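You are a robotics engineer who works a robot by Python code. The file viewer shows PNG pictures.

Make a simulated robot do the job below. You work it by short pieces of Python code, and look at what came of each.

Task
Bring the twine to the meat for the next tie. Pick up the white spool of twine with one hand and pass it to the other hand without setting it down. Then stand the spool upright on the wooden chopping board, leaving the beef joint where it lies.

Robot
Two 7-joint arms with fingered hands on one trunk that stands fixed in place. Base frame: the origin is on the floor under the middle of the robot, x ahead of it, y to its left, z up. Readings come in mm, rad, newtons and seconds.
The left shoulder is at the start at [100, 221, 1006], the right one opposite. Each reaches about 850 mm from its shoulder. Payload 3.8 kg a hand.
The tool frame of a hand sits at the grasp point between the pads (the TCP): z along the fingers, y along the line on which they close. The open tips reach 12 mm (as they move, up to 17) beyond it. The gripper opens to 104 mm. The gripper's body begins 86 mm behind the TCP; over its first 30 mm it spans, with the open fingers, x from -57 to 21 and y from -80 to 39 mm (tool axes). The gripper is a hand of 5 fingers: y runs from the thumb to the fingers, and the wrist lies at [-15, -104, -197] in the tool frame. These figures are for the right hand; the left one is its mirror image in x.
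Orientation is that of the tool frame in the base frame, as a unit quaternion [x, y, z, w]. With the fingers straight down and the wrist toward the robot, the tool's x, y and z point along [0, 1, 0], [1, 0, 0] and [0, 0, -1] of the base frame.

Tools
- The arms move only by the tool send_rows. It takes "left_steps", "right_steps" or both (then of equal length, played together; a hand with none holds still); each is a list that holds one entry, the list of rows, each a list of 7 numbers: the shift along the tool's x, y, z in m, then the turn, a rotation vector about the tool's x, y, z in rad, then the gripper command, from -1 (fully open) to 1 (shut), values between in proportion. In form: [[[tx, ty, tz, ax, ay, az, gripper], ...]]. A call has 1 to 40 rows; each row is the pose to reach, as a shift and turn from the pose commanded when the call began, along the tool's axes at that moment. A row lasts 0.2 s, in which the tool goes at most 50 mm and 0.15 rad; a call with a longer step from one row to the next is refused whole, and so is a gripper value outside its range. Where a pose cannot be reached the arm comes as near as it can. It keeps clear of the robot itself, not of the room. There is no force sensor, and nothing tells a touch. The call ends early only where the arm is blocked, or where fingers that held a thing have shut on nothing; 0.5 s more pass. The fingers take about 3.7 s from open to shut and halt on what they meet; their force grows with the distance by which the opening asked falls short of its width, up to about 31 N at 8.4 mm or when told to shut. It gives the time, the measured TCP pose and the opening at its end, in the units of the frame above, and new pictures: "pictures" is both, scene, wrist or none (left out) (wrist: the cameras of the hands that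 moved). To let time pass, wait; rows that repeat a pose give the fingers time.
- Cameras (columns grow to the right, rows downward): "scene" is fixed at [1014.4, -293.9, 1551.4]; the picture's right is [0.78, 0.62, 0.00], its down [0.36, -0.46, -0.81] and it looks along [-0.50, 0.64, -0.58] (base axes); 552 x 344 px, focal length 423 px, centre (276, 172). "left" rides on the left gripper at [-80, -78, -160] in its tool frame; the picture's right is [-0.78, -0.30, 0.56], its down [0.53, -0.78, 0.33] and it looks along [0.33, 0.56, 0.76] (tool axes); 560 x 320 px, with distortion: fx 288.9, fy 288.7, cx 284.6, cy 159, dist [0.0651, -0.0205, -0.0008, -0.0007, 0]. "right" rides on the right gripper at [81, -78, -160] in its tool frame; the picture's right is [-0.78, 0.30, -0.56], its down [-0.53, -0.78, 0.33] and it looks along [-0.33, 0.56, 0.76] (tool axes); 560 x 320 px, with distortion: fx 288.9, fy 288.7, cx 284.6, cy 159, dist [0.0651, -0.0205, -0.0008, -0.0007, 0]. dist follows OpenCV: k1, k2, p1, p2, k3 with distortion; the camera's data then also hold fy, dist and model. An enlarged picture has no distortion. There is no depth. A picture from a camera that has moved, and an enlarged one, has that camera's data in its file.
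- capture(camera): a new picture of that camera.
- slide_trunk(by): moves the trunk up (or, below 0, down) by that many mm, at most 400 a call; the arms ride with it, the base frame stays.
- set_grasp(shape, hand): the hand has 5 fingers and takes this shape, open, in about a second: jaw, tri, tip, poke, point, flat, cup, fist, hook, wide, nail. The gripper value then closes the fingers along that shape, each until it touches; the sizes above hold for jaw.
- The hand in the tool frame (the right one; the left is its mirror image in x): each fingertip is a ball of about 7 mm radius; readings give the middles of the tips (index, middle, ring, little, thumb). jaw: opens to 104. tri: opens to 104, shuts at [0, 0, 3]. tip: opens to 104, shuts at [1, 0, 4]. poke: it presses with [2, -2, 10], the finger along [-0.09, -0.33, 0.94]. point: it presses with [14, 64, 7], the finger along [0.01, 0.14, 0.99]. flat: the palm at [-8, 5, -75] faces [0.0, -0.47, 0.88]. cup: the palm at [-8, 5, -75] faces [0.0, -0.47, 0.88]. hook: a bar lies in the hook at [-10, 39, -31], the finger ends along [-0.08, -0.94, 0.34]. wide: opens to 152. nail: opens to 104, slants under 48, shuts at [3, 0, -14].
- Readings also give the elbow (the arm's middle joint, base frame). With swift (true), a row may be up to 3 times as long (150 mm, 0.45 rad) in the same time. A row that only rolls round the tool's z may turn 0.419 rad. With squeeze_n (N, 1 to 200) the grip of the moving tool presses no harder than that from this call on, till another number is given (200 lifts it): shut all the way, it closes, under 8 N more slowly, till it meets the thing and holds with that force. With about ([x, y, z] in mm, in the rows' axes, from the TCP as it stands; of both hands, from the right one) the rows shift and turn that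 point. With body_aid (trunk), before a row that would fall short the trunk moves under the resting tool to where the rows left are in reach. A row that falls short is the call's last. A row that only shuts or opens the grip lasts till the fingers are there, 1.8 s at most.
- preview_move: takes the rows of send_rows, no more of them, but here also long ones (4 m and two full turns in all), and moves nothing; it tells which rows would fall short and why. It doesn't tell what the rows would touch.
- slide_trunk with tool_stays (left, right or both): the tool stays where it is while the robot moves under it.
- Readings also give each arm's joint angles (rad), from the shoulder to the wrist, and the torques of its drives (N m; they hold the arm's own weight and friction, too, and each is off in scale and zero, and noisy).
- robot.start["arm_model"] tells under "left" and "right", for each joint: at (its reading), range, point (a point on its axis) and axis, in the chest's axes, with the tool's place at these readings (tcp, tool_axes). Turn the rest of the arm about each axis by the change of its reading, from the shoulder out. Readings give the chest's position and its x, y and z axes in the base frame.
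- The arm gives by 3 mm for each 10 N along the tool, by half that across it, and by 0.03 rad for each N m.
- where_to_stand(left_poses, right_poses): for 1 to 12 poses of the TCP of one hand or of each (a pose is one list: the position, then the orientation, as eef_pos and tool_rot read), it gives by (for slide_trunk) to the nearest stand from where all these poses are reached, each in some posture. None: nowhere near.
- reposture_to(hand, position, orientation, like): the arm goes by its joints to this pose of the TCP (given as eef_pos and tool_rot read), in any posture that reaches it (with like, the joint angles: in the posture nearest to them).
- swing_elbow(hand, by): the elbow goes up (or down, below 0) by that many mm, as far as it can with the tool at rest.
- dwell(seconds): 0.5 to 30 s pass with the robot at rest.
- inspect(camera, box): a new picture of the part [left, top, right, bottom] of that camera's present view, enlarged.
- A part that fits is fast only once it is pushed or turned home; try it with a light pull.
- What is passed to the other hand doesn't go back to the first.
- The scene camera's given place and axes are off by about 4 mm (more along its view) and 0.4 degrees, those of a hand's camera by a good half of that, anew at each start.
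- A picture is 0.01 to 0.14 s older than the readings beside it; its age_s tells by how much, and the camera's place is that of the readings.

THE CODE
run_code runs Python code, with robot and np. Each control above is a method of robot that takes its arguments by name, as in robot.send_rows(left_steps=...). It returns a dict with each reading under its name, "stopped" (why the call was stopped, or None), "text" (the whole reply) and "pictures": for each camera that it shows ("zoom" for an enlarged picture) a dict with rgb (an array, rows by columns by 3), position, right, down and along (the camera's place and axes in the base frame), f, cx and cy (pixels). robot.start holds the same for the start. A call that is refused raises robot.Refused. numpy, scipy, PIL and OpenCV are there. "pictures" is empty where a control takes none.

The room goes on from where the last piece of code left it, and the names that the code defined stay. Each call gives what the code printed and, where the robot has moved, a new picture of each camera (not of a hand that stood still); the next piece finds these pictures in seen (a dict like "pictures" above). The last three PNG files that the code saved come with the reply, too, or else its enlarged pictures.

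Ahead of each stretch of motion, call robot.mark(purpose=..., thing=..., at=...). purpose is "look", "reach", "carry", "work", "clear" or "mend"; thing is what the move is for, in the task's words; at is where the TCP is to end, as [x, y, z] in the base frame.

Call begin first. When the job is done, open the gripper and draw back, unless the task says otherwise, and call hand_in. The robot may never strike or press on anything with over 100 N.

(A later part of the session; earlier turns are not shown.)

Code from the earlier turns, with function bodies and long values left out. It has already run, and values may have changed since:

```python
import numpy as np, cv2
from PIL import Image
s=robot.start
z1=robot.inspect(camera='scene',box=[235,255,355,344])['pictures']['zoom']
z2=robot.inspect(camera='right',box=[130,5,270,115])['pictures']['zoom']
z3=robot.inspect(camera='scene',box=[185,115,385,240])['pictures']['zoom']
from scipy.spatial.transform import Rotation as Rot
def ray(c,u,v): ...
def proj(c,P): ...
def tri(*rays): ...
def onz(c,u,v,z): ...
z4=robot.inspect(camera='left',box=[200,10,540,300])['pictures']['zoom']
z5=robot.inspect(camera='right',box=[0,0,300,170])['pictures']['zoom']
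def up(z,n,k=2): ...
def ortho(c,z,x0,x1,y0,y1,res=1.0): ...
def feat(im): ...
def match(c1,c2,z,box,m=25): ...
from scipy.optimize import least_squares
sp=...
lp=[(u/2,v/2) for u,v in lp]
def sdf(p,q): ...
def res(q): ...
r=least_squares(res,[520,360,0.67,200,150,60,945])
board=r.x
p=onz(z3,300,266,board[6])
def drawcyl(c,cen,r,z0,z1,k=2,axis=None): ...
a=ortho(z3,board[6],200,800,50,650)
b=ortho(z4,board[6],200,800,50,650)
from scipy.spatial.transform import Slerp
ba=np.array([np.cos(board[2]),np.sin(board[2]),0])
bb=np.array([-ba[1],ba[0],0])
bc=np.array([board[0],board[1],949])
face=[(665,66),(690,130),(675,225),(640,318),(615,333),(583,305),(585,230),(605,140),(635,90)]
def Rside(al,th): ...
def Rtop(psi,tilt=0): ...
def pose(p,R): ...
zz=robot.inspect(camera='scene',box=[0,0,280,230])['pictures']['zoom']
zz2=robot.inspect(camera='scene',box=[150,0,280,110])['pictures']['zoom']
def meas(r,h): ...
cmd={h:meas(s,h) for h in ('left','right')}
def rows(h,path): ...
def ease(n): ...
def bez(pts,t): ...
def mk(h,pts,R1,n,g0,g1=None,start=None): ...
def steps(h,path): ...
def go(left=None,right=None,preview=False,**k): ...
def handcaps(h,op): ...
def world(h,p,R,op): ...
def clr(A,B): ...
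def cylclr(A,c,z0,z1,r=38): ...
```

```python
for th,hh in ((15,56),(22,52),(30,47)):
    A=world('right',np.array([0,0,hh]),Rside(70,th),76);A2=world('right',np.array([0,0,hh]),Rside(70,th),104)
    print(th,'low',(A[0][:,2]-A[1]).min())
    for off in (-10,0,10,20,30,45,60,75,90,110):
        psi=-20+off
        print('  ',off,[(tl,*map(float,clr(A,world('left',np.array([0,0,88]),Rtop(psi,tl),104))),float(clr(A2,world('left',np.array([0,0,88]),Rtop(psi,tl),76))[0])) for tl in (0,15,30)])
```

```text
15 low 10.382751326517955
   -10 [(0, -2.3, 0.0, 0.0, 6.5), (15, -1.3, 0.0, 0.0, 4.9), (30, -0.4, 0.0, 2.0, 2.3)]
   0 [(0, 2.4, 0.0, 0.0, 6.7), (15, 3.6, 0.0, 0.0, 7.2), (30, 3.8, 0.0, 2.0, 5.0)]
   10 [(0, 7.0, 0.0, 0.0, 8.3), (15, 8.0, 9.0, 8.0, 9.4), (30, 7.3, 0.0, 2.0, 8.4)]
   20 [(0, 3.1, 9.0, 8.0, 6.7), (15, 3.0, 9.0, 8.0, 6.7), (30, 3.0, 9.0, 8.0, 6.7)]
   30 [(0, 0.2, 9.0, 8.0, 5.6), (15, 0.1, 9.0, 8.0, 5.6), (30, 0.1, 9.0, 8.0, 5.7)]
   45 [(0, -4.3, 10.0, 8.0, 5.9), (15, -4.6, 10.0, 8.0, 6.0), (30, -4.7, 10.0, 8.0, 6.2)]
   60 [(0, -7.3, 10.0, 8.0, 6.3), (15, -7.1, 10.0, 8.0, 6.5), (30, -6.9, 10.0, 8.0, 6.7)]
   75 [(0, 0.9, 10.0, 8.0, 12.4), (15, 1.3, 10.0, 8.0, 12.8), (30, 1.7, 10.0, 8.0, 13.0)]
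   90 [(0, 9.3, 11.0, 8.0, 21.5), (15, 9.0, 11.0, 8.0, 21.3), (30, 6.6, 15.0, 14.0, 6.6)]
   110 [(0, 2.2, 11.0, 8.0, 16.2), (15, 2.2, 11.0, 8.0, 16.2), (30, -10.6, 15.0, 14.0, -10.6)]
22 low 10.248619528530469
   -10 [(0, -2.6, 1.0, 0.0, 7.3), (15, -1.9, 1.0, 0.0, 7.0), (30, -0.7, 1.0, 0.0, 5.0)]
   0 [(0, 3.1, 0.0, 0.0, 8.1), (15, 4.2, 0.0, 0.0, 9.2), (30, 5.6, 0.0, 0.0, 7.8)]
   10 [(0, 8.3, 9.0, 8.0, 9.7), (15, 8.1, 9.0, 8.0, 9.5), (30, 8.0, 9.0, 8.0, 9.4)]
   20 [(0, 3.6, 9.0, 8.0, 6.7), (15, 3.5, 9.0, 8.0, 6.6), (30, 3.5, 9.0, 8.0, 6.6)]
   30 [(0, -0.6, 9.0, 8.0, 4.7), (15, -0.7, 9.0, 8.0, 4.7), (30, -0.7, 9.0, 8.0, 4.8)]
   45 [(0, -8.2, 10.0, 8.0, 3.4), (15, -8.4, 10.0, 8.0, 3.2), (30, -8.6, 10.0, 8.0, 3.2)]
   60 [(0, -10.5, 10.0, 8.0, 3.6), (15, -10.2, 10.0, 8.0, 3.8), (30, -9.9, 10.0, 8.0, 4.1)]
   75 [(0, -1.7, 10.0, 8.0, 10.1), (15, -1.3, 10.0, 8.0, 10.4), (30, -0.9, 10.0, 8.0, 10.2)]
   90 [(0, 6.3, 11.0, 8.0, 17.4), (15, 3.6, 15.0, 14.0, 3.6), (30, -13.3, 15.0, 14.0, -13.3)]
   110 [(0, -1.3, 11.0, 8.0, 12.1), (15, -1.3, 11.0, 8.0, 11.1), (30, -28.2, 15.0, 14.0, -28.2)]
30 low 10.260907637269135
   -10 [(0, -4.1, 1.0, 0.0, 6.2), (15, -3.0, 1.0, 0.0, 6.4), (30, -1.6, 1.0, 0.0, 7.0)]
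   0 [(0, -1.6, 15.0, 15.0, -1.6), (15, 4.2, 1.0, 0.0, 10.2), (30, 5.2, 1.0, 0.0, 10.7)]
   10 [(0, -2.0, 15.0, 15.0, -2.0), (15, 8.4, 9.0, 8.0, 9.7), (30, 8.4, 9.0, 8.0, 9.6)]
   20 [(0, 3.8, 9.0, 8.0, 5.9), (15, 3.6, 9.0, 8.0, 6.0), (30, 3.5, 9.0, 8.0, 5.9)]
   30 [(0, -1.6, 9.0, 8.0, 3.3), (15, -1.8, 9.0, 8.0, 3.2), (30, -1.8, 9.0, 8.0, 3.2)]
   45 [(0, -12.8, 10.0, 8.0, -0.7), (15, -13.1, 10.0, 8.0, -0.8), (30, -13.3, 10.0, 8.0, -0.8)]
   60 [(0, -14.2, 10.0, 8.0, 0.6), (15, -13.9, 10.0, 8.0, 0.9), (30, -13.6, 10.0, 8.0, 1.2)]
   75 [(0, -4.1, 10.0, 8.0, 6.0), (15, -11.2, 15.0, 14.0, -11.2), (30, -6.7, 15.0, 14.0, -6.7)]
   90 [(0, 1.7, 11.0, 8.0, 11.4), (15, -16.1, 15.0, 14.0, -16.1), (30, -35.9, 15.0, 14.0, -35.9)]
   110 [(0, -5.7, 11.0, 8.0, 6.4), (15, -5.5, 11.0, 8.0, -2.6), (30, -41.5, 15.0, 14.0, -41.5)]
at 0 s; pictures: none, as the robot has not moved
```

```python
sp_r=onz(z2,307,108,1018);print(sp_r)
RR=Rside(65,20);G=np.array([sp_r[0],sp_r[1],968.])
pre=G-80*RR[:,2]
p1=mk('right',[cmd['right'][0]+[70,-20,-50],pre-60*RR[:,2],pre],RR,14,-1)
print(steps('right',p1))
H=np.array([560,140,1034.])
print(go(right=p1+[(G,RR,-1),(G+[0,0,50],RR,-1),(H,Rside(55,20),-1),(H-100*Rside(55,20)[:,2],Rside(55,20),-1)],preview=True)['text'])
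print([cylclr(world('right',p,R,104),G,914,1018)[0] for p,R,g in p1])
print(go(left=[([560,140,1130],Rtop(-25,15),-1),([560,140,1068],Rtop(-25,15),-1),([410,300,1068],Rtop(-45,15),-1),([410,300,1035],Rtop(-45,15),-1),([400,310,1130],Rtop(-45,15),-1)],preview=True)['text'])
```

```text
[ 766.69048694   66.70487567 1018.        ]
(np.float64(30.9), 0.121)
every row is in reach
right fingertips at the last pose, as now bent (base frame): [[556.0, 34.0, 1074.0], [554.0, 30.0, 1057.0], [548.0, 22.0, 1043.0], [533.0, 4.0, 1035.0], [458.0, 99.0, 1068.0]]
[np.float64(211.8), np.float64(201.0), np.float64(186.2), np.float64(168.1), np.float64(147.6), np.float64(126.3), np.float64(105.9), np.float64(88.3), np.float64(74.7), np.float64(65.1), np.float64(58.6), np.float64(53.3), np.float64(48.6), np.float64(45.1)]
every row is in reach
left fingertips at the last pose, as now bent (base frame): [[436.0, 264.0, 1130.0], [448.0, 275.0, 1124.0], [461.0, 286.0, 1124.0], [473.0, 302.0, 1138.0], [358.0, 351.0, 1129.0]]
at 0 s; pictures: scene
```

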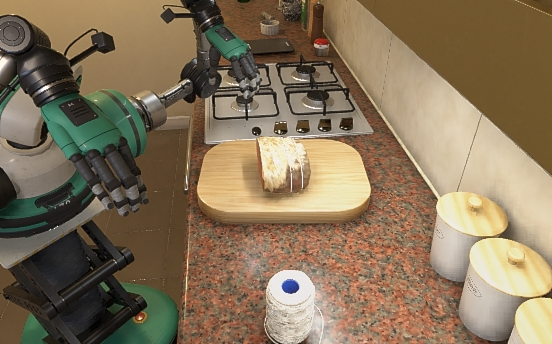

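```python
robot.mark(purpose='reach',thing='white spool of twine',at=[float(a) for a in G])
p1=mk('right',[cmd['right'][0]+[70,-20,-50],pre-60*RR[:,2],pre],RR,13,-1)
print(steps('right',p1))
r=go(right=p1);print(r['text'])
z7=robot.inspect(camera='right',box=[110,30,390,250])['pictures']['zoom']
Image.fromarray(drawcyl(z7,G,38,914,1018)).save('a.png')
```

```text
(np.float64(33.2), 0.131)
right err [-1.3  1.2  0.2] [ 0.    -0.    -0.001]
clock: 3.0
left_eef_pos: [350.3, 387.2, 1121.2]
left_tool_rot: [0.707, 0.707, 0.0, 0.001]
left_opening: 103.6
left_shape: jaw
left_fingertips: [[-6.3, 58.5, 2.0], [11.4, 59.3, 4.1], [28.1, 60.1, 0.8], [43.1, 57.1, -19.0], [-0.3, -58.9, 1.3]]
left_joint angles: [0.496, 1.597, 0.956, 1.983, 1.801, -2.0, 0.48]
left_joint torques: [4.93, 10.17, 4.98, -1.22, -0.26, 1.02, -0.05]
left_elbow: [111.2, 511.1, 1039.6]
right_eef_pos: [733.6, -0.2, 995.6]
right_tool_rot: [0.691, 0.44, 0.484, -0.308]
right_opening: 104.0
right_shape: jaw
right_fingertips: [[6.5, 58.2, 3.9], [-10.9, 59.3, 3.4], [-28.5, 58.5, 0.1], [-42.0, 56.8, -18.6], [-0.4, -59.7, 2.1]]
right_joint angles: [1.644, 0.607, -1.119, 1.628, -2.477, 0.757, -1.087]
right_joint torques: [12.04, 0.46, 10.97, 2.53, -0.77, -0.83, -0.07]
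right_elbow: [350.4, -364.8, 951.9]
right joints allow a turn about the tool's z of: [1.92, -2.269]
trunk travel left (down, up): [-104.0, 352.0]
chest position: [62.9, 0.7, 1019.2]
chest axes: [[0.9481, -0.0001, -0.3181], [0.0, 1.0, -0.0002], [0.3181, 0.0002, 0.9481]]
at 3 s; pictures: scene, right, a.png
```

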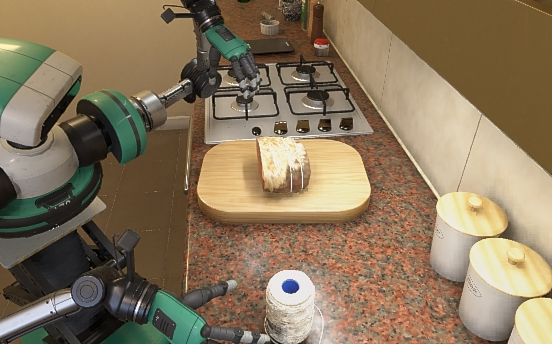

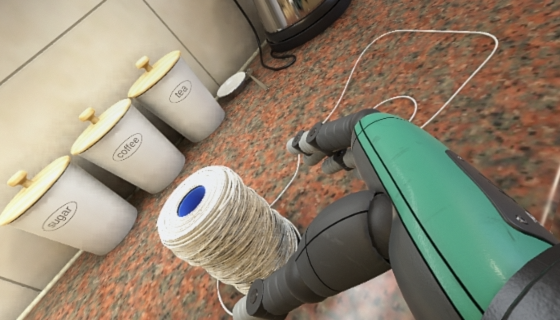

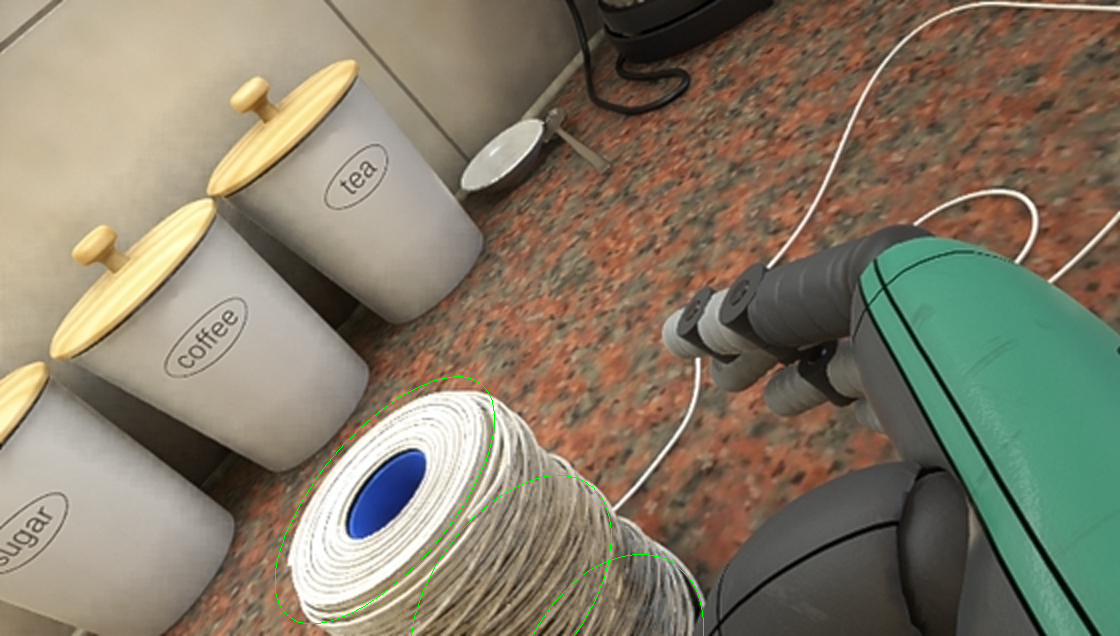

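```python
def hole(c):
    f=c['rgb'].astype(int);m=((f[...,2]-f[...,0]>25)&(f[...,2]-f[...,1]>15)).astype(np.uint8)
    cs,_=cv2.findContours(m,cv2.RETR_EXTERNAL,cv2.CHAIN_APPROX_NONE);k=max(cs,key=cv2.contourArea)
    return cv2.fitEllipse(cv2.convexHull(k))
for c in (z1,z2,z7): print(hole(c))
print(tri(ray(z2,*hole(z2)[0]),ray(z7,*hole(z7)[0])))
print(tri(ray(z1,*hole(z1)[0]),ray(z2,*hole(z2)[0]),ray(z7,*hole(z7)[0])))
for z in range(900,930,4):
    print(z,match(z5,z7,z,(880,960,30,100),m=20))
```

```text
((258.0609436035156, 121.72514343261719), (54.48008728027344, 70.88616943359375), 92.5151596069336)
((306.556884765625, 108.93402862548828), (40.22601318359375, 66.4170913696289), 127.59960174560547)
((192.85316467285156, 246.43446350097656), (22.401840209960938, 56.308353424072266), 40.23052215576172)
(array([ 766.80663834,   66.82544111, 1016.52810244]), [np.float64(0.5040458394955092), np.float64(0.5040458394953209)])
(array([ 763.58427304,   63.91743154, 1018.14761501]), [np.float64(3.241149190154067), np.float64(3.009963755523633), np.float64(0.29359190416183645)])
900 (0.25, np.int64(14), np.int64(-4))
904 (0.3, np.int64(-1), np.int64(-5))
908 (0.38, np.int64(0), np.int64(-3))
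912 (0.49, np.int64(1), np.int64(0))
916 (0.61, np.int64(2), np.int64(2))
920 (0.64, np.int64(3), np.int64(5))
924 (0.69, np.int64(5), np.int64(8))
928 (0.75, np.int64(6), np.int64(10))
at 3 s; pictures: none, as the robot has not moved
```

```python
G=np.array([767.2,65.8,966.])
def gv(op): return 1-2*op/104
robot.mark(purpose='reach',thing='white spool of twine',at=[float(a) for a in G])
p2=mk('right',[G],RR,6,-1)+[(G,RR,gv(60))]
r=go(right=p2,squeeze_n=18);print(r['text'])
```

```text
right err [ 0.4 -0.7  1.1] [-0.003 -0.     0.   ]
clock: 5.9
left_eef_pos: [350.2, 387.2, 1121.3]
left_tool_rot: [0.707, 0.707, 0.0, 0.001]
left_opening: 103.6
left_shape: jaw
left_fingertips: [[-6.3, 58.5, 2.0], [11.4, 59.3, 4.1], [28.1, 60.1, 0.8], [43.1, 57.1, -19.0], [-0.3, -58.9, 1.3]]
left_joint angles: [0.496, 1.597, 0.956, 1.983, 1.799, -2.0, 0.48]
left_joint torques: [4.89, 9.97, 4.96, -1.11, -0.26, 1.01, -0.06]
left_elbow: [111.2, 511.1, 1039.6]
right_eef_pos: [767.6, 65.1, 967.1]
right_tool_rot: [0.691, 0.441, 0.483, -0.307]
right_opening: 73.6
right_shape: jaw
right_fingertips: [[5.8, 43.2, 4.6], [-10.7, 43.5, 4.6], [-28.1, 42.2, 0.2], [-42.2, 41.1, -11.2], [0.1, -42.2, 3.3]]
right_joint angles: [1.639, 0.367, -1.159, 1.377, -2.604, 0.705, -1.056]
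right_joint torques: [13.33, -0.09, 9.62, 2.78, -0.52, -0.59, -0.02]
right_elbow: [375.6, -298.9, 946.9]
right joints allow a turn about the tool's z of: [1.571, -1.745]
trunk travel left (down, up): [-104.0, 352.0]
chest position: [62.8, 0.7, 1019.2]
chest axes: [[0.9481, 0.0, -0.3179], [-0.0001, 1.0, -0.0002], [0.3179, 0.0002, 0.9481]]
at 6 s; pictures: scene, right
```

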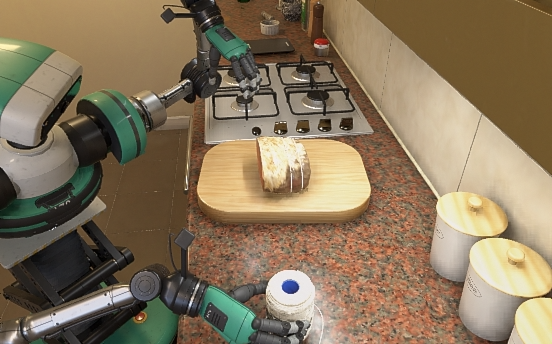

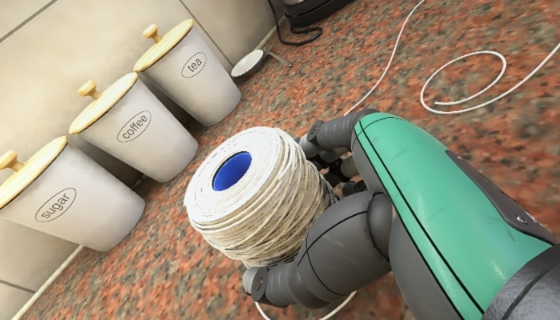

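```python
z8=robot.inspect(camera='right',box=[140,90,400,310])['pictures']['zoom']
Image.fromarray(drawcyl(z8,G,38,912,1017)).save('a.png')
z9=robot.inspect(camera='scene',box=[235,255,355,344])['pictures']['zoom'];up(z9,'b.png')
print(hole(z9),hole(z1),onz(z8,*hole(z8)[0],1016.5))
pg,Rg=meas(r,'right')
hole_t=Rg.T@(onz(z8,*hole(z8)[0],1016.5)-pg);axis_t=Rg.T@[0,0,1];print(hole_t,axis_t)
RH=Rside(60,20);H=np.array([565,135,1030.]);RL=Rtop(-20,15)
LG=H+[0,0,34];Lpre=LG-70*RL[:,2]
pr=mk('right',[G+[0,0,75],(G+H)/2+[0,0,40],H],RH,12,gv(60))
pl=mk('left',[cmd['left'][0]+[60,-70,25],Lpre+[-40,60,25],Lpre],RL,12,-1,gv(96))
print(steps('right',pr),steps('left',pl))
for a,b in zip(pr,pl):
    B=world('left',b[0],b[1],104)
    print(np.round(a[0]),np.round(b[0]),clr(world('right',a[0],a[1],74),B),cylclr(B,a[0],a[0][2]-54,a[0][2]+52))
print(go(left=pl,right=pr,preview=True)['text'])
```

```text
((257.862548828125, 122.51365661621094), (54.43611526489258, 71.04231262207031), 92.66831970214844) ((258.0609436035156, 121.72514343261719), (54.48008728027344, 70.88616943359375), 92.5151596069336) [ 766.30174473   65.24804724 1016.5       ]
[ 46.23357594  -1.15374836 -17.41242962] [ 0.93874937  0.00173287 -0.3445963 ]
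(np.float64(29.9), 0.01) (np.float64(39.9), 0.048)
[767.  66. 975.] [ 358.  378. 1124.] (np.float64(402.7), 15, 1) (np.float64(427.1), 0)
[764.  67. 987.] [ 371.  364. 1129.] (np.float64(379.2), 15, 1) (np.float64(403.0), 0)
[ 757.   69. 1001.] [ 390.  344. 1134.] (np.float64(345.6), 15, 1) (np.float64(367.6), 0)
[ 745.   73. 1013.] [ 413.  321. 1139.] (np.float64(302.6), 15, 1) (np.float64(321.0), 0)
[ 727.   80. 1023.] [ 440.  294. 1143.] (np.float64(253.2), 15, 1) (np.float64(264.9), 0)
[ 704.   87. 1029.] [ 468.  266. 1145.] (np.float64(203.1), 15, 1) (np.float64(202.9), 0)
[ 677.   97. 1033.] [ 496.  238. 1146.] (np.float64(153.9), 8, 0) (np.float64(140.1), 0)
[ 649.  106. 1034.] [ 521.  212. 1145.] (np.float64(111.3), 8, 0) (np.float64(84.2), 0)
[ 622.  116. 1034.] [ 541.  190. 1142.] (np.float64(92.5), 8, 0) (np.float64(49.1), 0)
[ 597.  124. 1032.] [ 556.  173. 1138.] (np.float64(93.4), 0, 0) (np.float64(38.8), 2)
[ 578.  131. 1031.] [ 566.  160. 1135.] (np.float64(79.4), 0, 0) (np.float64(37.7), 2)
[ 565.  135. 1030.] [ 571.  152. 1132.] (np.float64(75.0), 1, 0) (np.float64(42.0), 2)
every row is in reach
left fingertips at the last pose, as now bent (base frame): [[623.0, 125.0, 1131.0], [630.0, 140.0, 1125.0], [637.0, 156.0, 1125.0], [640.0, 176.0, 1139.0], [515.0, 171.0, 1130.0]]
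right fingertips at the last pose, as now bent (base frame): [[605.0, 120.0, 1035.0], [603.0, 113.0, 1019.0], [596.0, 106.0, 1005.0], [587.0, 93.0, 996.0], [530.0, 159.0, 1030.0]]
at 6 s; pictures: scene, a.png, b.png
```

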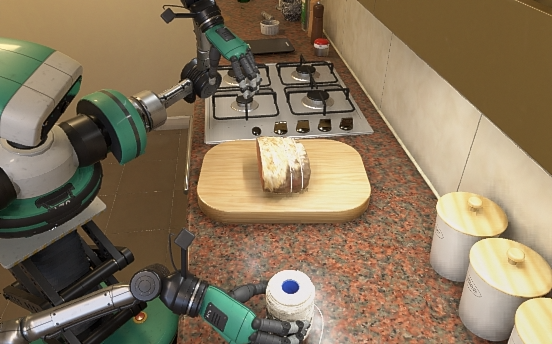

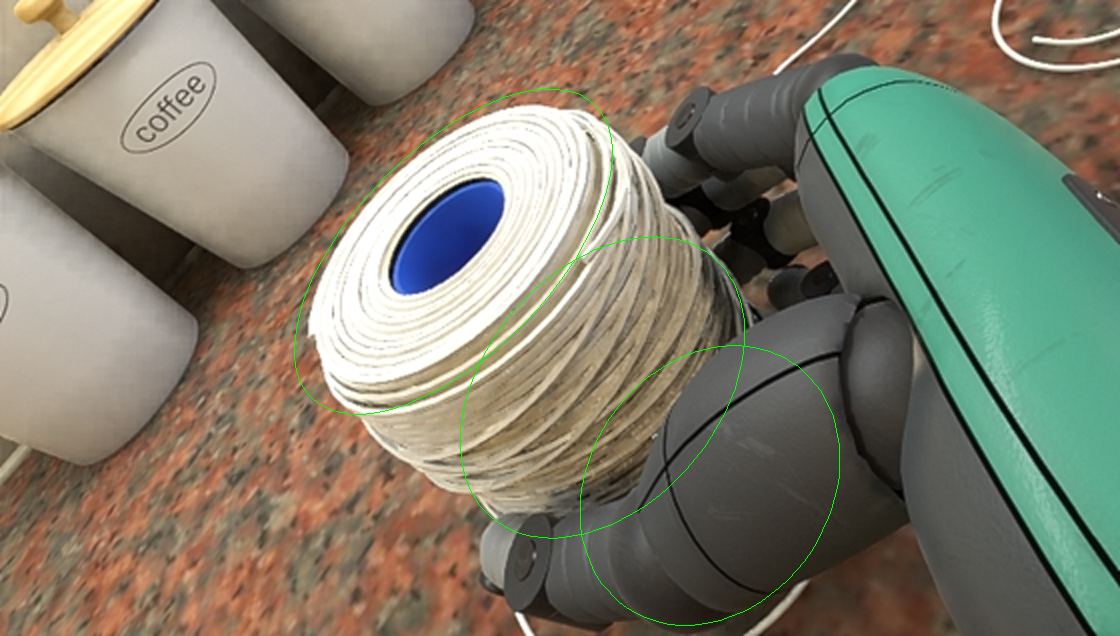

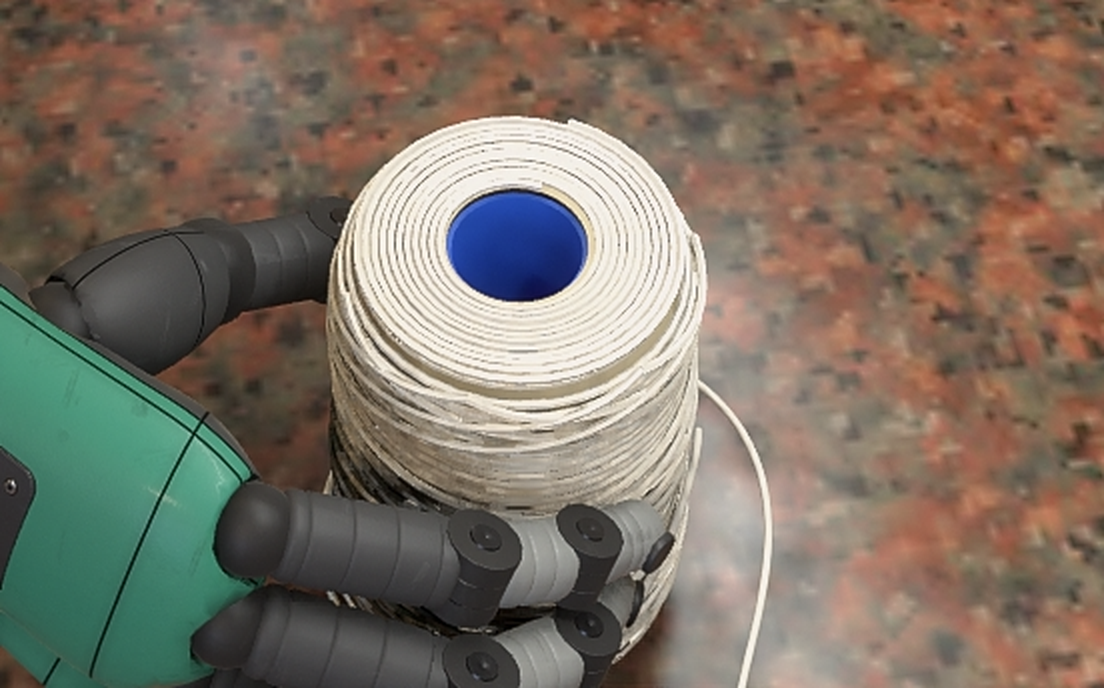

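```python
robot.mark(purpose='carry',thing='white spool of twine',at=[float(a) for a in H])
r=go(left=pl,right=pr);print(r['text'])
z10=robot.inspect(camera='right',box=[140,90,400,310])['pictures']['zoom']
print(hole(z8),hole(z10))
z11=robot.inspect(camera='scene',box=[80,100,300,280])['pictures']['zoom'];up(z11,'b.png')
```

```text
left err [0.9 0.3 1.1] [-0.003  0.003  0.   ]
right err [-0.3 -0.5 -0.4] [ 0.002 -0.     0.002]
clock: 9.4
left_eef_pos: [572.1, 152.3, 1132.7]
left_tool_rot: [0.812, 0.569, -0.109, 0.075]
left_opening: 92.9
left_shape: jaw
left_fingertips: [[-6.0, 55.1, 4.5], [10.7, 54.8, 3.9], [27.2, 55.6, -0.3], [43.1, 54.3, -17.0], [0.2, -55.4, 2.1]]
left_joint angles: [-0.187, 2.402, 0.995, 1.442, 2.33, -1.197, 0.326]
left_joint torques: [13.67, 4.05, 7.63, -3.27, 0.03, 1.09, -0.15]
left_elbow: [225.1, 400.0, 1200.6]
right_eef_pos: [564.7, 134.5, 1029.6]
right_tool_rot: [0.709, 0.41, 0.497, -0.288]
right_opening: 73.2
right_shape: jaw
right_fingertips: [[5.8, 43.2, 4.6], [-11.4, 42.1, 4.8], [-28.1, 42.2, 0.2], [-42.7, 40.0, -11.8], [-1.2, -42.1, 3.2]]
right_joint angles: [1.759, 0.332, -1.225, 2.035, -2.775, 1.422, -0.604]
right_joint torques: [10.5, 0.17, 11.78, 1.6, -1.87, -0.59, 0.01]
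right_elbow: [383.7, -290.4, 978.2]
left joints allow a turn about the tool's z of: [1.222, -0.873]
right joints allow a turn about the tool's z of: [4.014, -0.175]
trunk travel left (down, up): [-104.0, 352.0]
chest position: [63.0, 0.6, 1019.3]
chest axes: [[0.9481, -0.0001, -0.318], [0.0, 1.0, -0.0002], [0.318, 0.0001, 0.9481]]
((223.5914764404297, 117.99710083007812), (32.882911682128906, 74.94957733154297), 44.95379638671875) ((225.0655975341797, 119.72547149658203), (32.73566818237305, 73.76568603515625), 44.194236755371094)
at 9 s; pictures: scene, right, left, b.png
```

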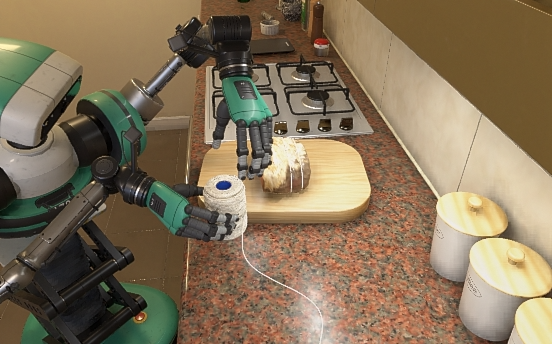

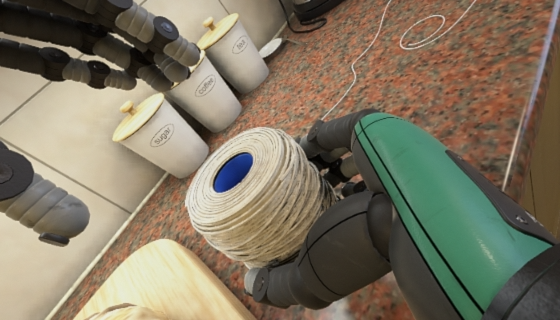

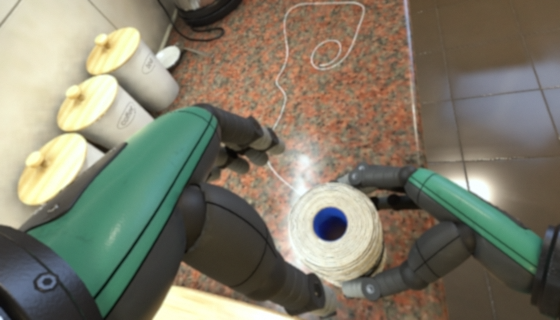

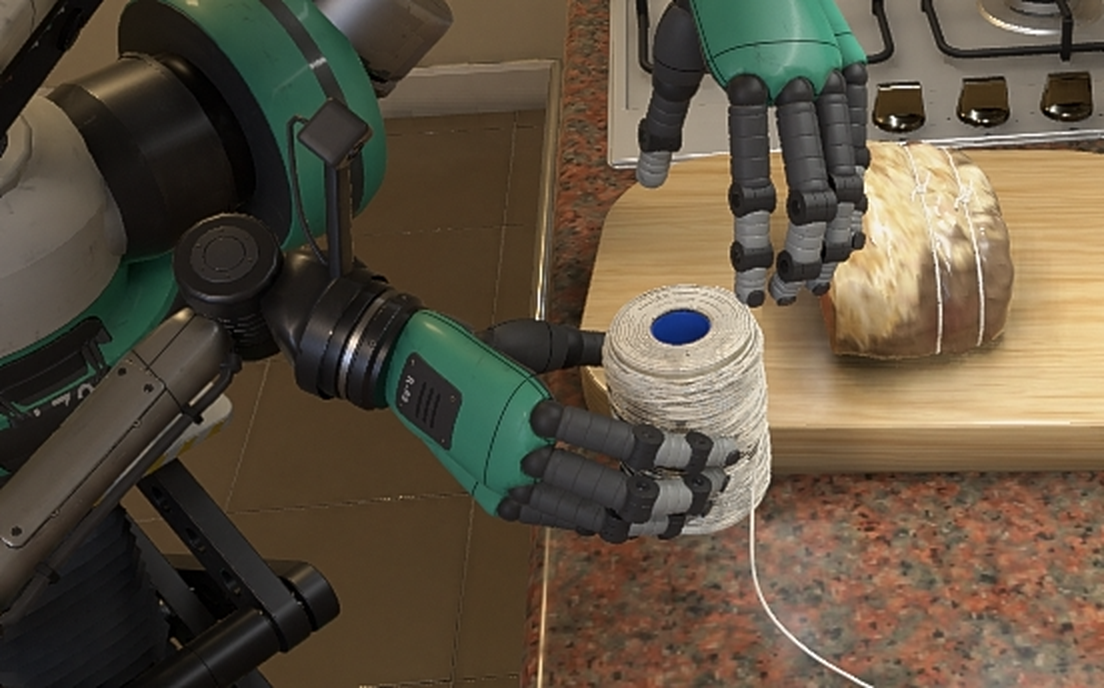

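```python
z12=robot.inspect(camera='left',box=[260,150,440,310])['pictures']['zoom']
pR,R_R=meas(r,'right')
print('pred',pR+R_R@hole_t)
T,e=tri(ray(z10,*hole(z10)[0]),ray(z12,*hole(z12)[0]));print(T,e)
print(onz(z12,*hole(z12)[0],T[2]),onz(z11,*hole(z11)[0],T[2])-onz(z9,*hole(z9)[0],1016.5)+[766.3,65.2,1016.5])
Image.fromarray(drawcyl(z12,T,37.5,T[2]-104,T[2])).save('a.png')
Image.fromarray(drawcyl(z11,onz(z11,*hole(z11)[0],T[2]),37.5,T[2]-104,T[2])).save('b.png')
Image.fromarray(drawcyl(z10,T,37.5,T[2]-104,T[2])).save('c.png')
```

```text
pred [ 563.42422804  134.51198212 1079.00080614]
[ 567.27572923  135.87353212 1076.80496246] [np.float64(1.0170387353954888), np.float64(1.0170387353953403)]
[ 567.93841046  135.06289216 1076.80496246] [ 559.48094337  134.50322879 1076.80496246]
at 9 s; pictures: a.png, b.png, c.png
```

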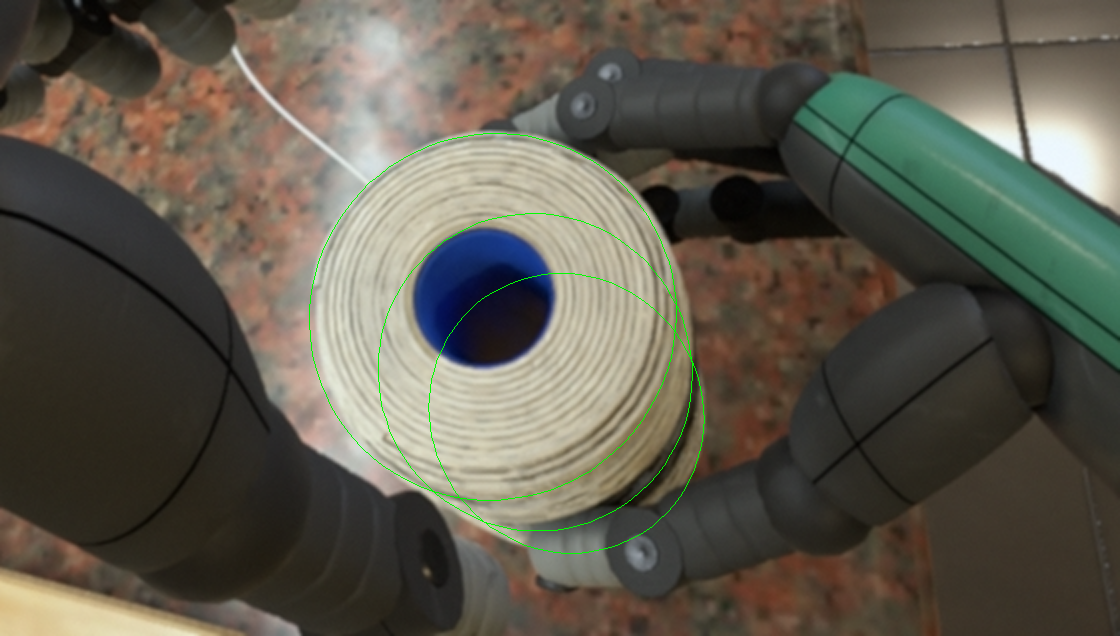

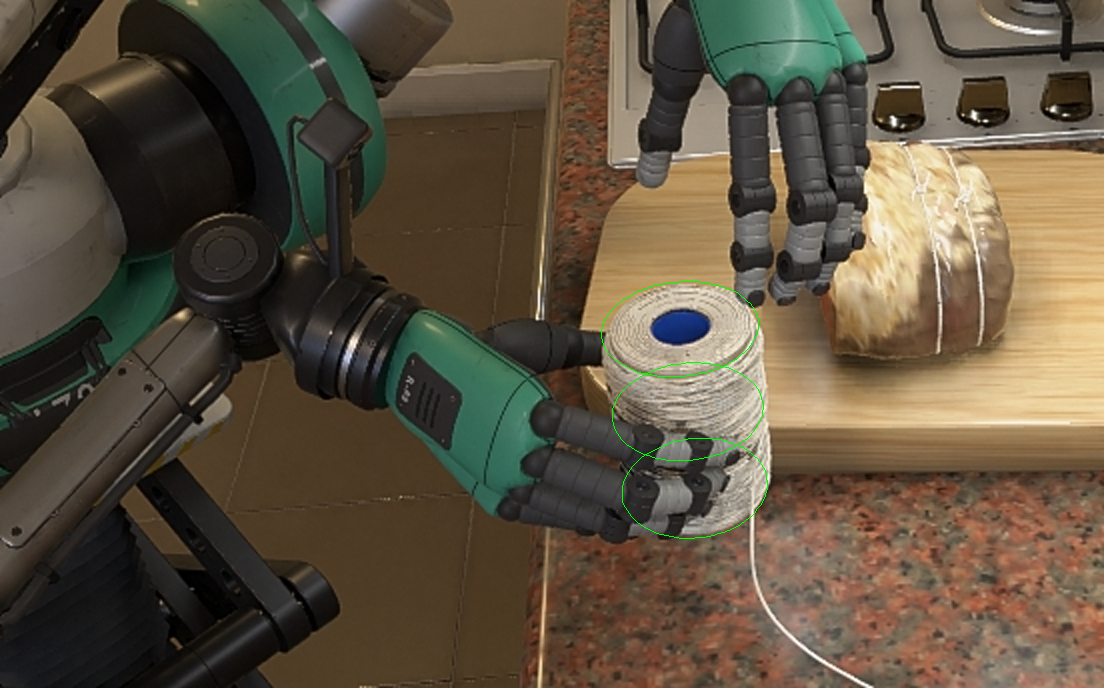

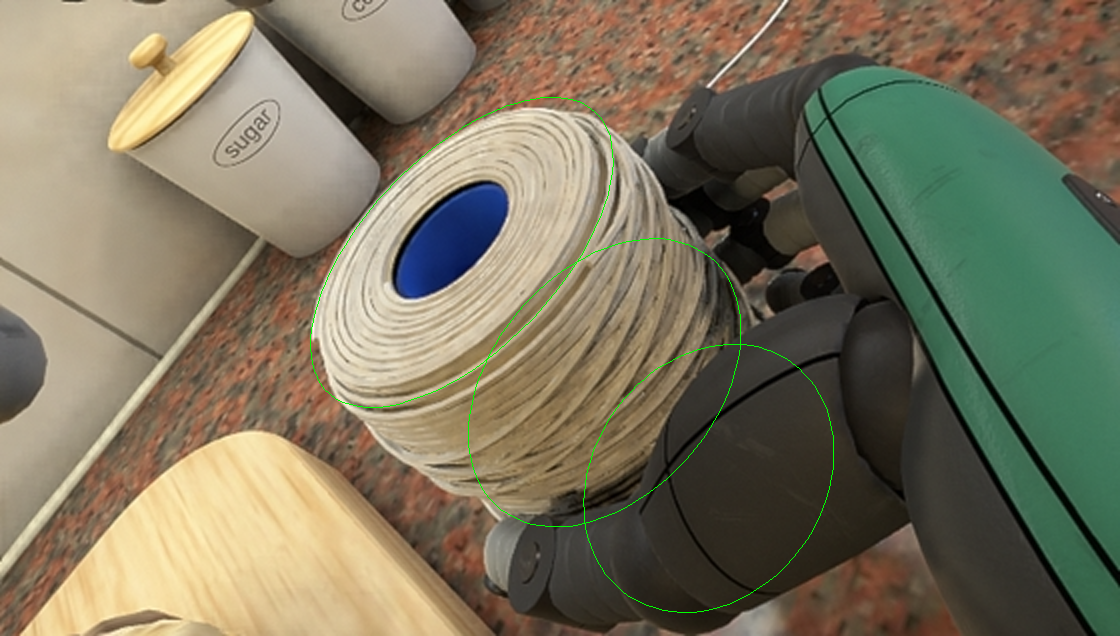

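```python
LG=np.array([564.3,133.7,1061.5])
pl2=mk('left',[LG+[0,0,25],LG],RL,6,gv(96))+[(LG,RL,gv(60))]
for p,R,g in pl2[:-1]:
    B=world('left',p,R,95);print(clr(world('right',pR,R_R,73),B),cylclr(B,np.array([565,135]),975,1079,37))
pv=go(left=pl2,preview=True)['text'];print(pv)
if pv.startswith('every row'):
    robot.mark(purpose='reach',thing='white spool of twine',at=[float(a) for a in LG])
    r=go(left=pl2,squeeze_n=18);print(r['text'])
    z13=robot.inspect(camera='scene',box=[160,140,300,250])['pictures']['zoom'];up(z13,'a.png')
    z14=robot.inspect(camera='right',box=[140,60,400,310])['pictures']['zoom'];up(z14,'b.png')
    z15=robot.inspect(camera='left',box=[180,110,420,320])['pictures']['zoom'];up(z15,'c.png')
```

```text
(np.float64(65.4), 9, 8) (np.float64(34.1), 2)
(np.float64(49.6), 9, 8) (np.float64(21.1), 2)
(np.float64(33.0), 9, 8) (np.float64(11.1), 8)
(np.float64(18.8), 9, 8) (np.float64(8.0), 8)
(np.float64(9.2), 9, 8) (np.float64(7.4), 8)
(np.float64(4.6), 9, 8) (np.float64(7.2), 8)
every row is in reach
left fingertips at the last pose, as now bent (base frame): [[613.0, 108.0, 1060.0], [619.0, 123.0, 1055.0], [625.0, 139.0, 1055.0], [629.0, 158.0, 1067.0], [511.0, 152.0, 1060.0]]
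left err [0.  0.3 1. ] [-0.003  0.003  0.   ]
clock: 12.2
left_eef_pos: [564.3, 134.0, 1062.5]
left_tool_rot: [0.812, 0.569, -0.109, 0.075]
left_opening: 67.7
left_shape: jaw
left_fingertips: [[-6.6, 42.7, 4.1], [11.4, 44.2, 4.1], [27.9, 38.7, 0.0], [41.4, 36.5, -10.8], [0.7, -40.8, 3.5]]
left_joint angles: [-0.195, 2.328, 0.927, 1.684, 2.238, -1.019, 0.428]
left_joint torques: [12.64, 3.45, 8.24, -3.56, -0.11, 1.38, -0.12]
left_elbow: [224.2, 417.9, 1187.2]
right_eef_pos: [565.1, 134.4, 1029.5]
right_tool_rot: [0.709, 0.41, 0.497, -0.288]
right_opening: 73.1
right_shape: jaw
right_fingertips: [[5.9, 42.3, 3.9], [-11.4, 42.1, 4.8], [-28.1, 42.2, 0.2], [-42.7, 40.0, -11.8], [0.1, -41.3, 3.2]]
right_joint angles: [1.759, 0.333, -1.223, 2.033, -2.775, 1.421, -0.606]
right_joint torques: [10.54, -0.26, 11.87, 1.9, -1.84, -0.6, -0.04]
right_elbow: [383.7, -290.4, 978.2]
left joints allow a turn about the tool's z of: [1.571, -1.047]
trunk travel left (down, up): [-104.0, 352.0]
chest position: [63.1, 0.6, 1019.2]
chest axes: [[0.9481, 0.0, -0.3181], [0.0, 1.0, -0.0001], [0.3181, 0.0001, 0.9481]]
at 12 s; pictures: scene, left, a.png, b.png, c.png
```

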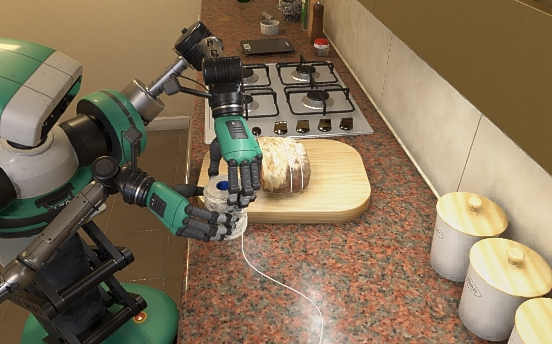

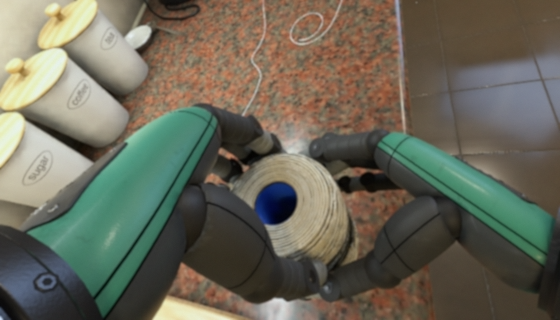

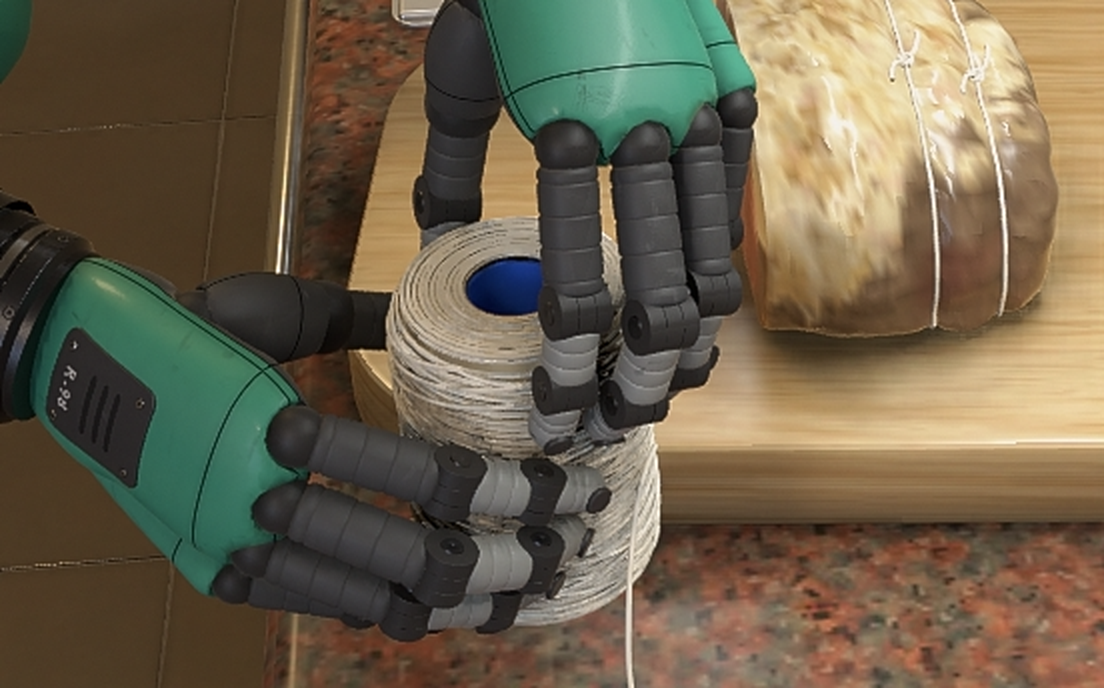

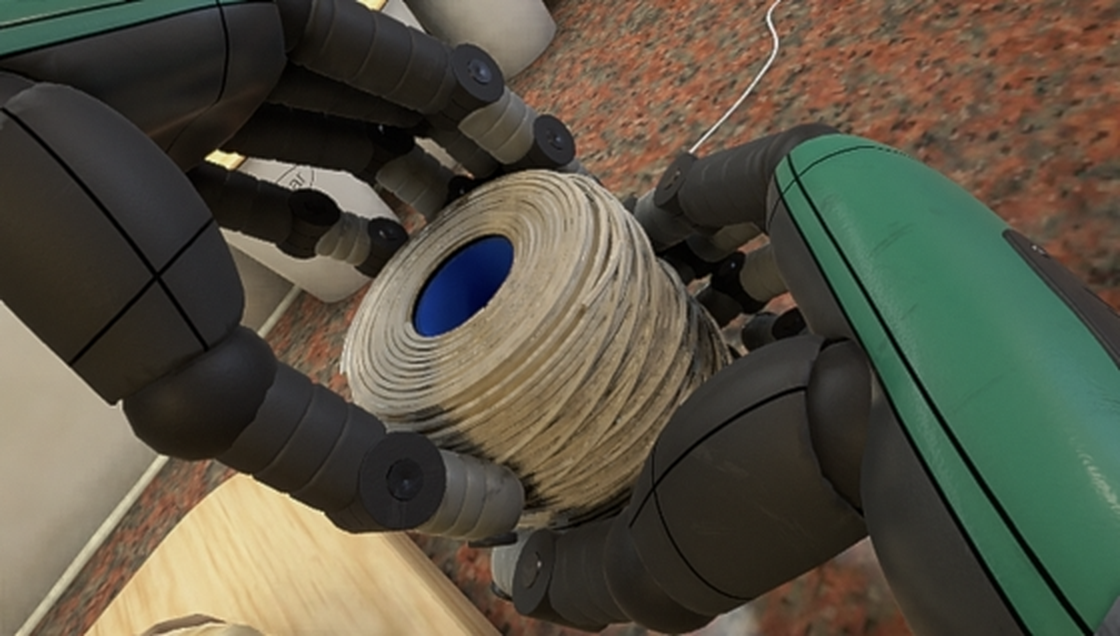

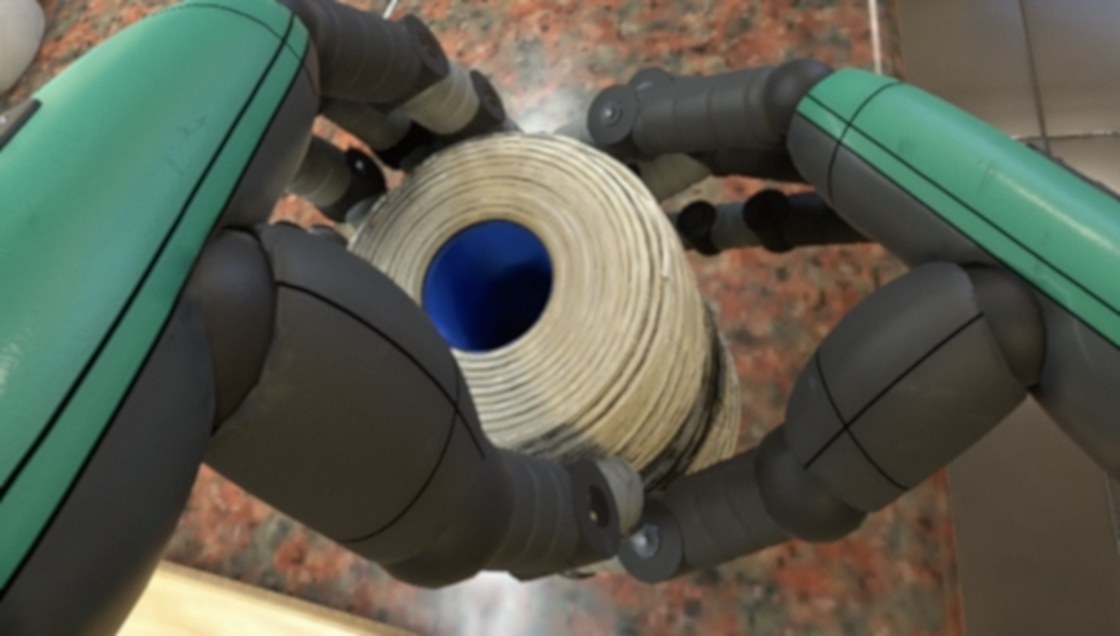

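```python
back=H-105*RH[:,2]+[5,-15,0]
pr2=[(H,RH,-1)]+mk('right',[H-70*RH[:,2],back],RH,6,-1)
pL,R_L=meas(r,'left')
for p,R,g in pr2:
    A=world('right',p,R,104);print(clr(A,world('left',pL,R_L,70)),cylclr(A,np.array([565,135]),975,1079,37))
pv=go(right=pr2,preview=True)['text'];print(pv,steps('right',pr2))
if pv.startswith('every row'):
    robot.mark(purpose='clear',thing='white spool of twine',at=[float(a) for a in back])
    r=go(right=pr2);print(r['text'])
    z16=robot.inspect(camera='scene',box=[160,140,300,250])['pictures']['zoom'];up(z16,'a.png')
    z17=robot.inspect(camera='right',box=[70,100,370,320])['pictures']['zoom'];up(z17,'b.png')
    z18=robot.inspect(camera='left',box=[180,110,420,320])['pictures']['zoom'];up(z18,'c.png')
    print(hole(z15),hole(z18))
```

```text
(np.float64(8.7), 9, 8) (np.float64(11.8), 8)
(np.float64(10.6), 0, 0) (np.float64(13.5), 8)
(np.float64(15.2), 8, 8) (np.float64(20.6), 8)
(np.float64(32.4), 8, 8) (np.float64(34.2), 8)
(np.float64(52.6), 8, 8) (np.float64(49.8), 8)
(np.float64(69.1), 8, 8) (np.float64(62.9), 8)
(np.float64(78.4), 8, 8) (np.float64(70.4), 8)
every row is in reach
right fingertips at the last pose, as now bent (base frame): [[560.0, 19.0, 1071.0], [557.0, 13.0, 1055.0], [551.0, 6.0, 1041.0], [542.0, -7.0, 1031.0], [485.0, 59.0, 1066.0]] (np.float64(25.9), 0.0)
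right err [-2.5  0.1  0.4] [ 0.002 -0.     0.002]
clock: 15.9
left_eef_pos: [562.3, 132.9, 1062.1]
left_tool_rot: [0.812, 0.569, -0.109, 0.075]
left_opening: 66.8
left_shape: jaw
left_fingertips: [[-6.6, 42.7, 4.1], [11.4, 44.2, 4.1], [27.5, 38.5, 0.0], [41.8, 37.4, -11.9], [0.1, -39.1, 2.7]]
left_joint angles: [-0.197, 2.328, 0.925, 1.686, 2.238, -1.018, 0.429]
left_joint torques: [14.78, 3.98, 9.17, -3.56, -0.03, 1.53, -0.03]
left_elbow: [222.1, 416.8, 1188.4]
right_eef_pos: [518.2, 34.7, 1066.3]
right_tool_rot: [0.709, 0.41, 0.497, -0.288]
right_opening: 97.9
right_shape: jaw
right_fingertips: [[6.7, 58.0, 2.8], [-10.8, 59.2, 4.1], [-28.1, 59.3, 1.0], [-43.2, 56.5, -19.2], [0.6, -58.8, 1.7]]
right_joint angles: [1.751, 0.653, -1.033, 2.347, -2.555, 1.471, -0.663]
right_joint torques: [8.48, 0.19, 8.68, 0.54, -1.32, -0.42, -0.13]
right_elbow: [346.5, -379.9, 985.8]
right joints allow a turn about the tool's z of: [4.887, -0.524]
trunk travel left (down, up): [-104.0, 352.0]
chest position: [63.0, 0.6, 1019.3]
chest axes: [[0.9481, 0.0, -0.318], [0.0, 1.0, -0.0001], [0.318, 0.0001, 0.9481]]
((242.78115844726562, 142.8769073486328), (58.335418701171875, 70.08556365966797), 41.99854278564453) ((242.8681182861328, 142.94424438476562), (58.142642974853516, 69.4490966796875), 42.58597946166992)
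at 16 s; pictures: scene, right, a.png, b.png, c.png
```

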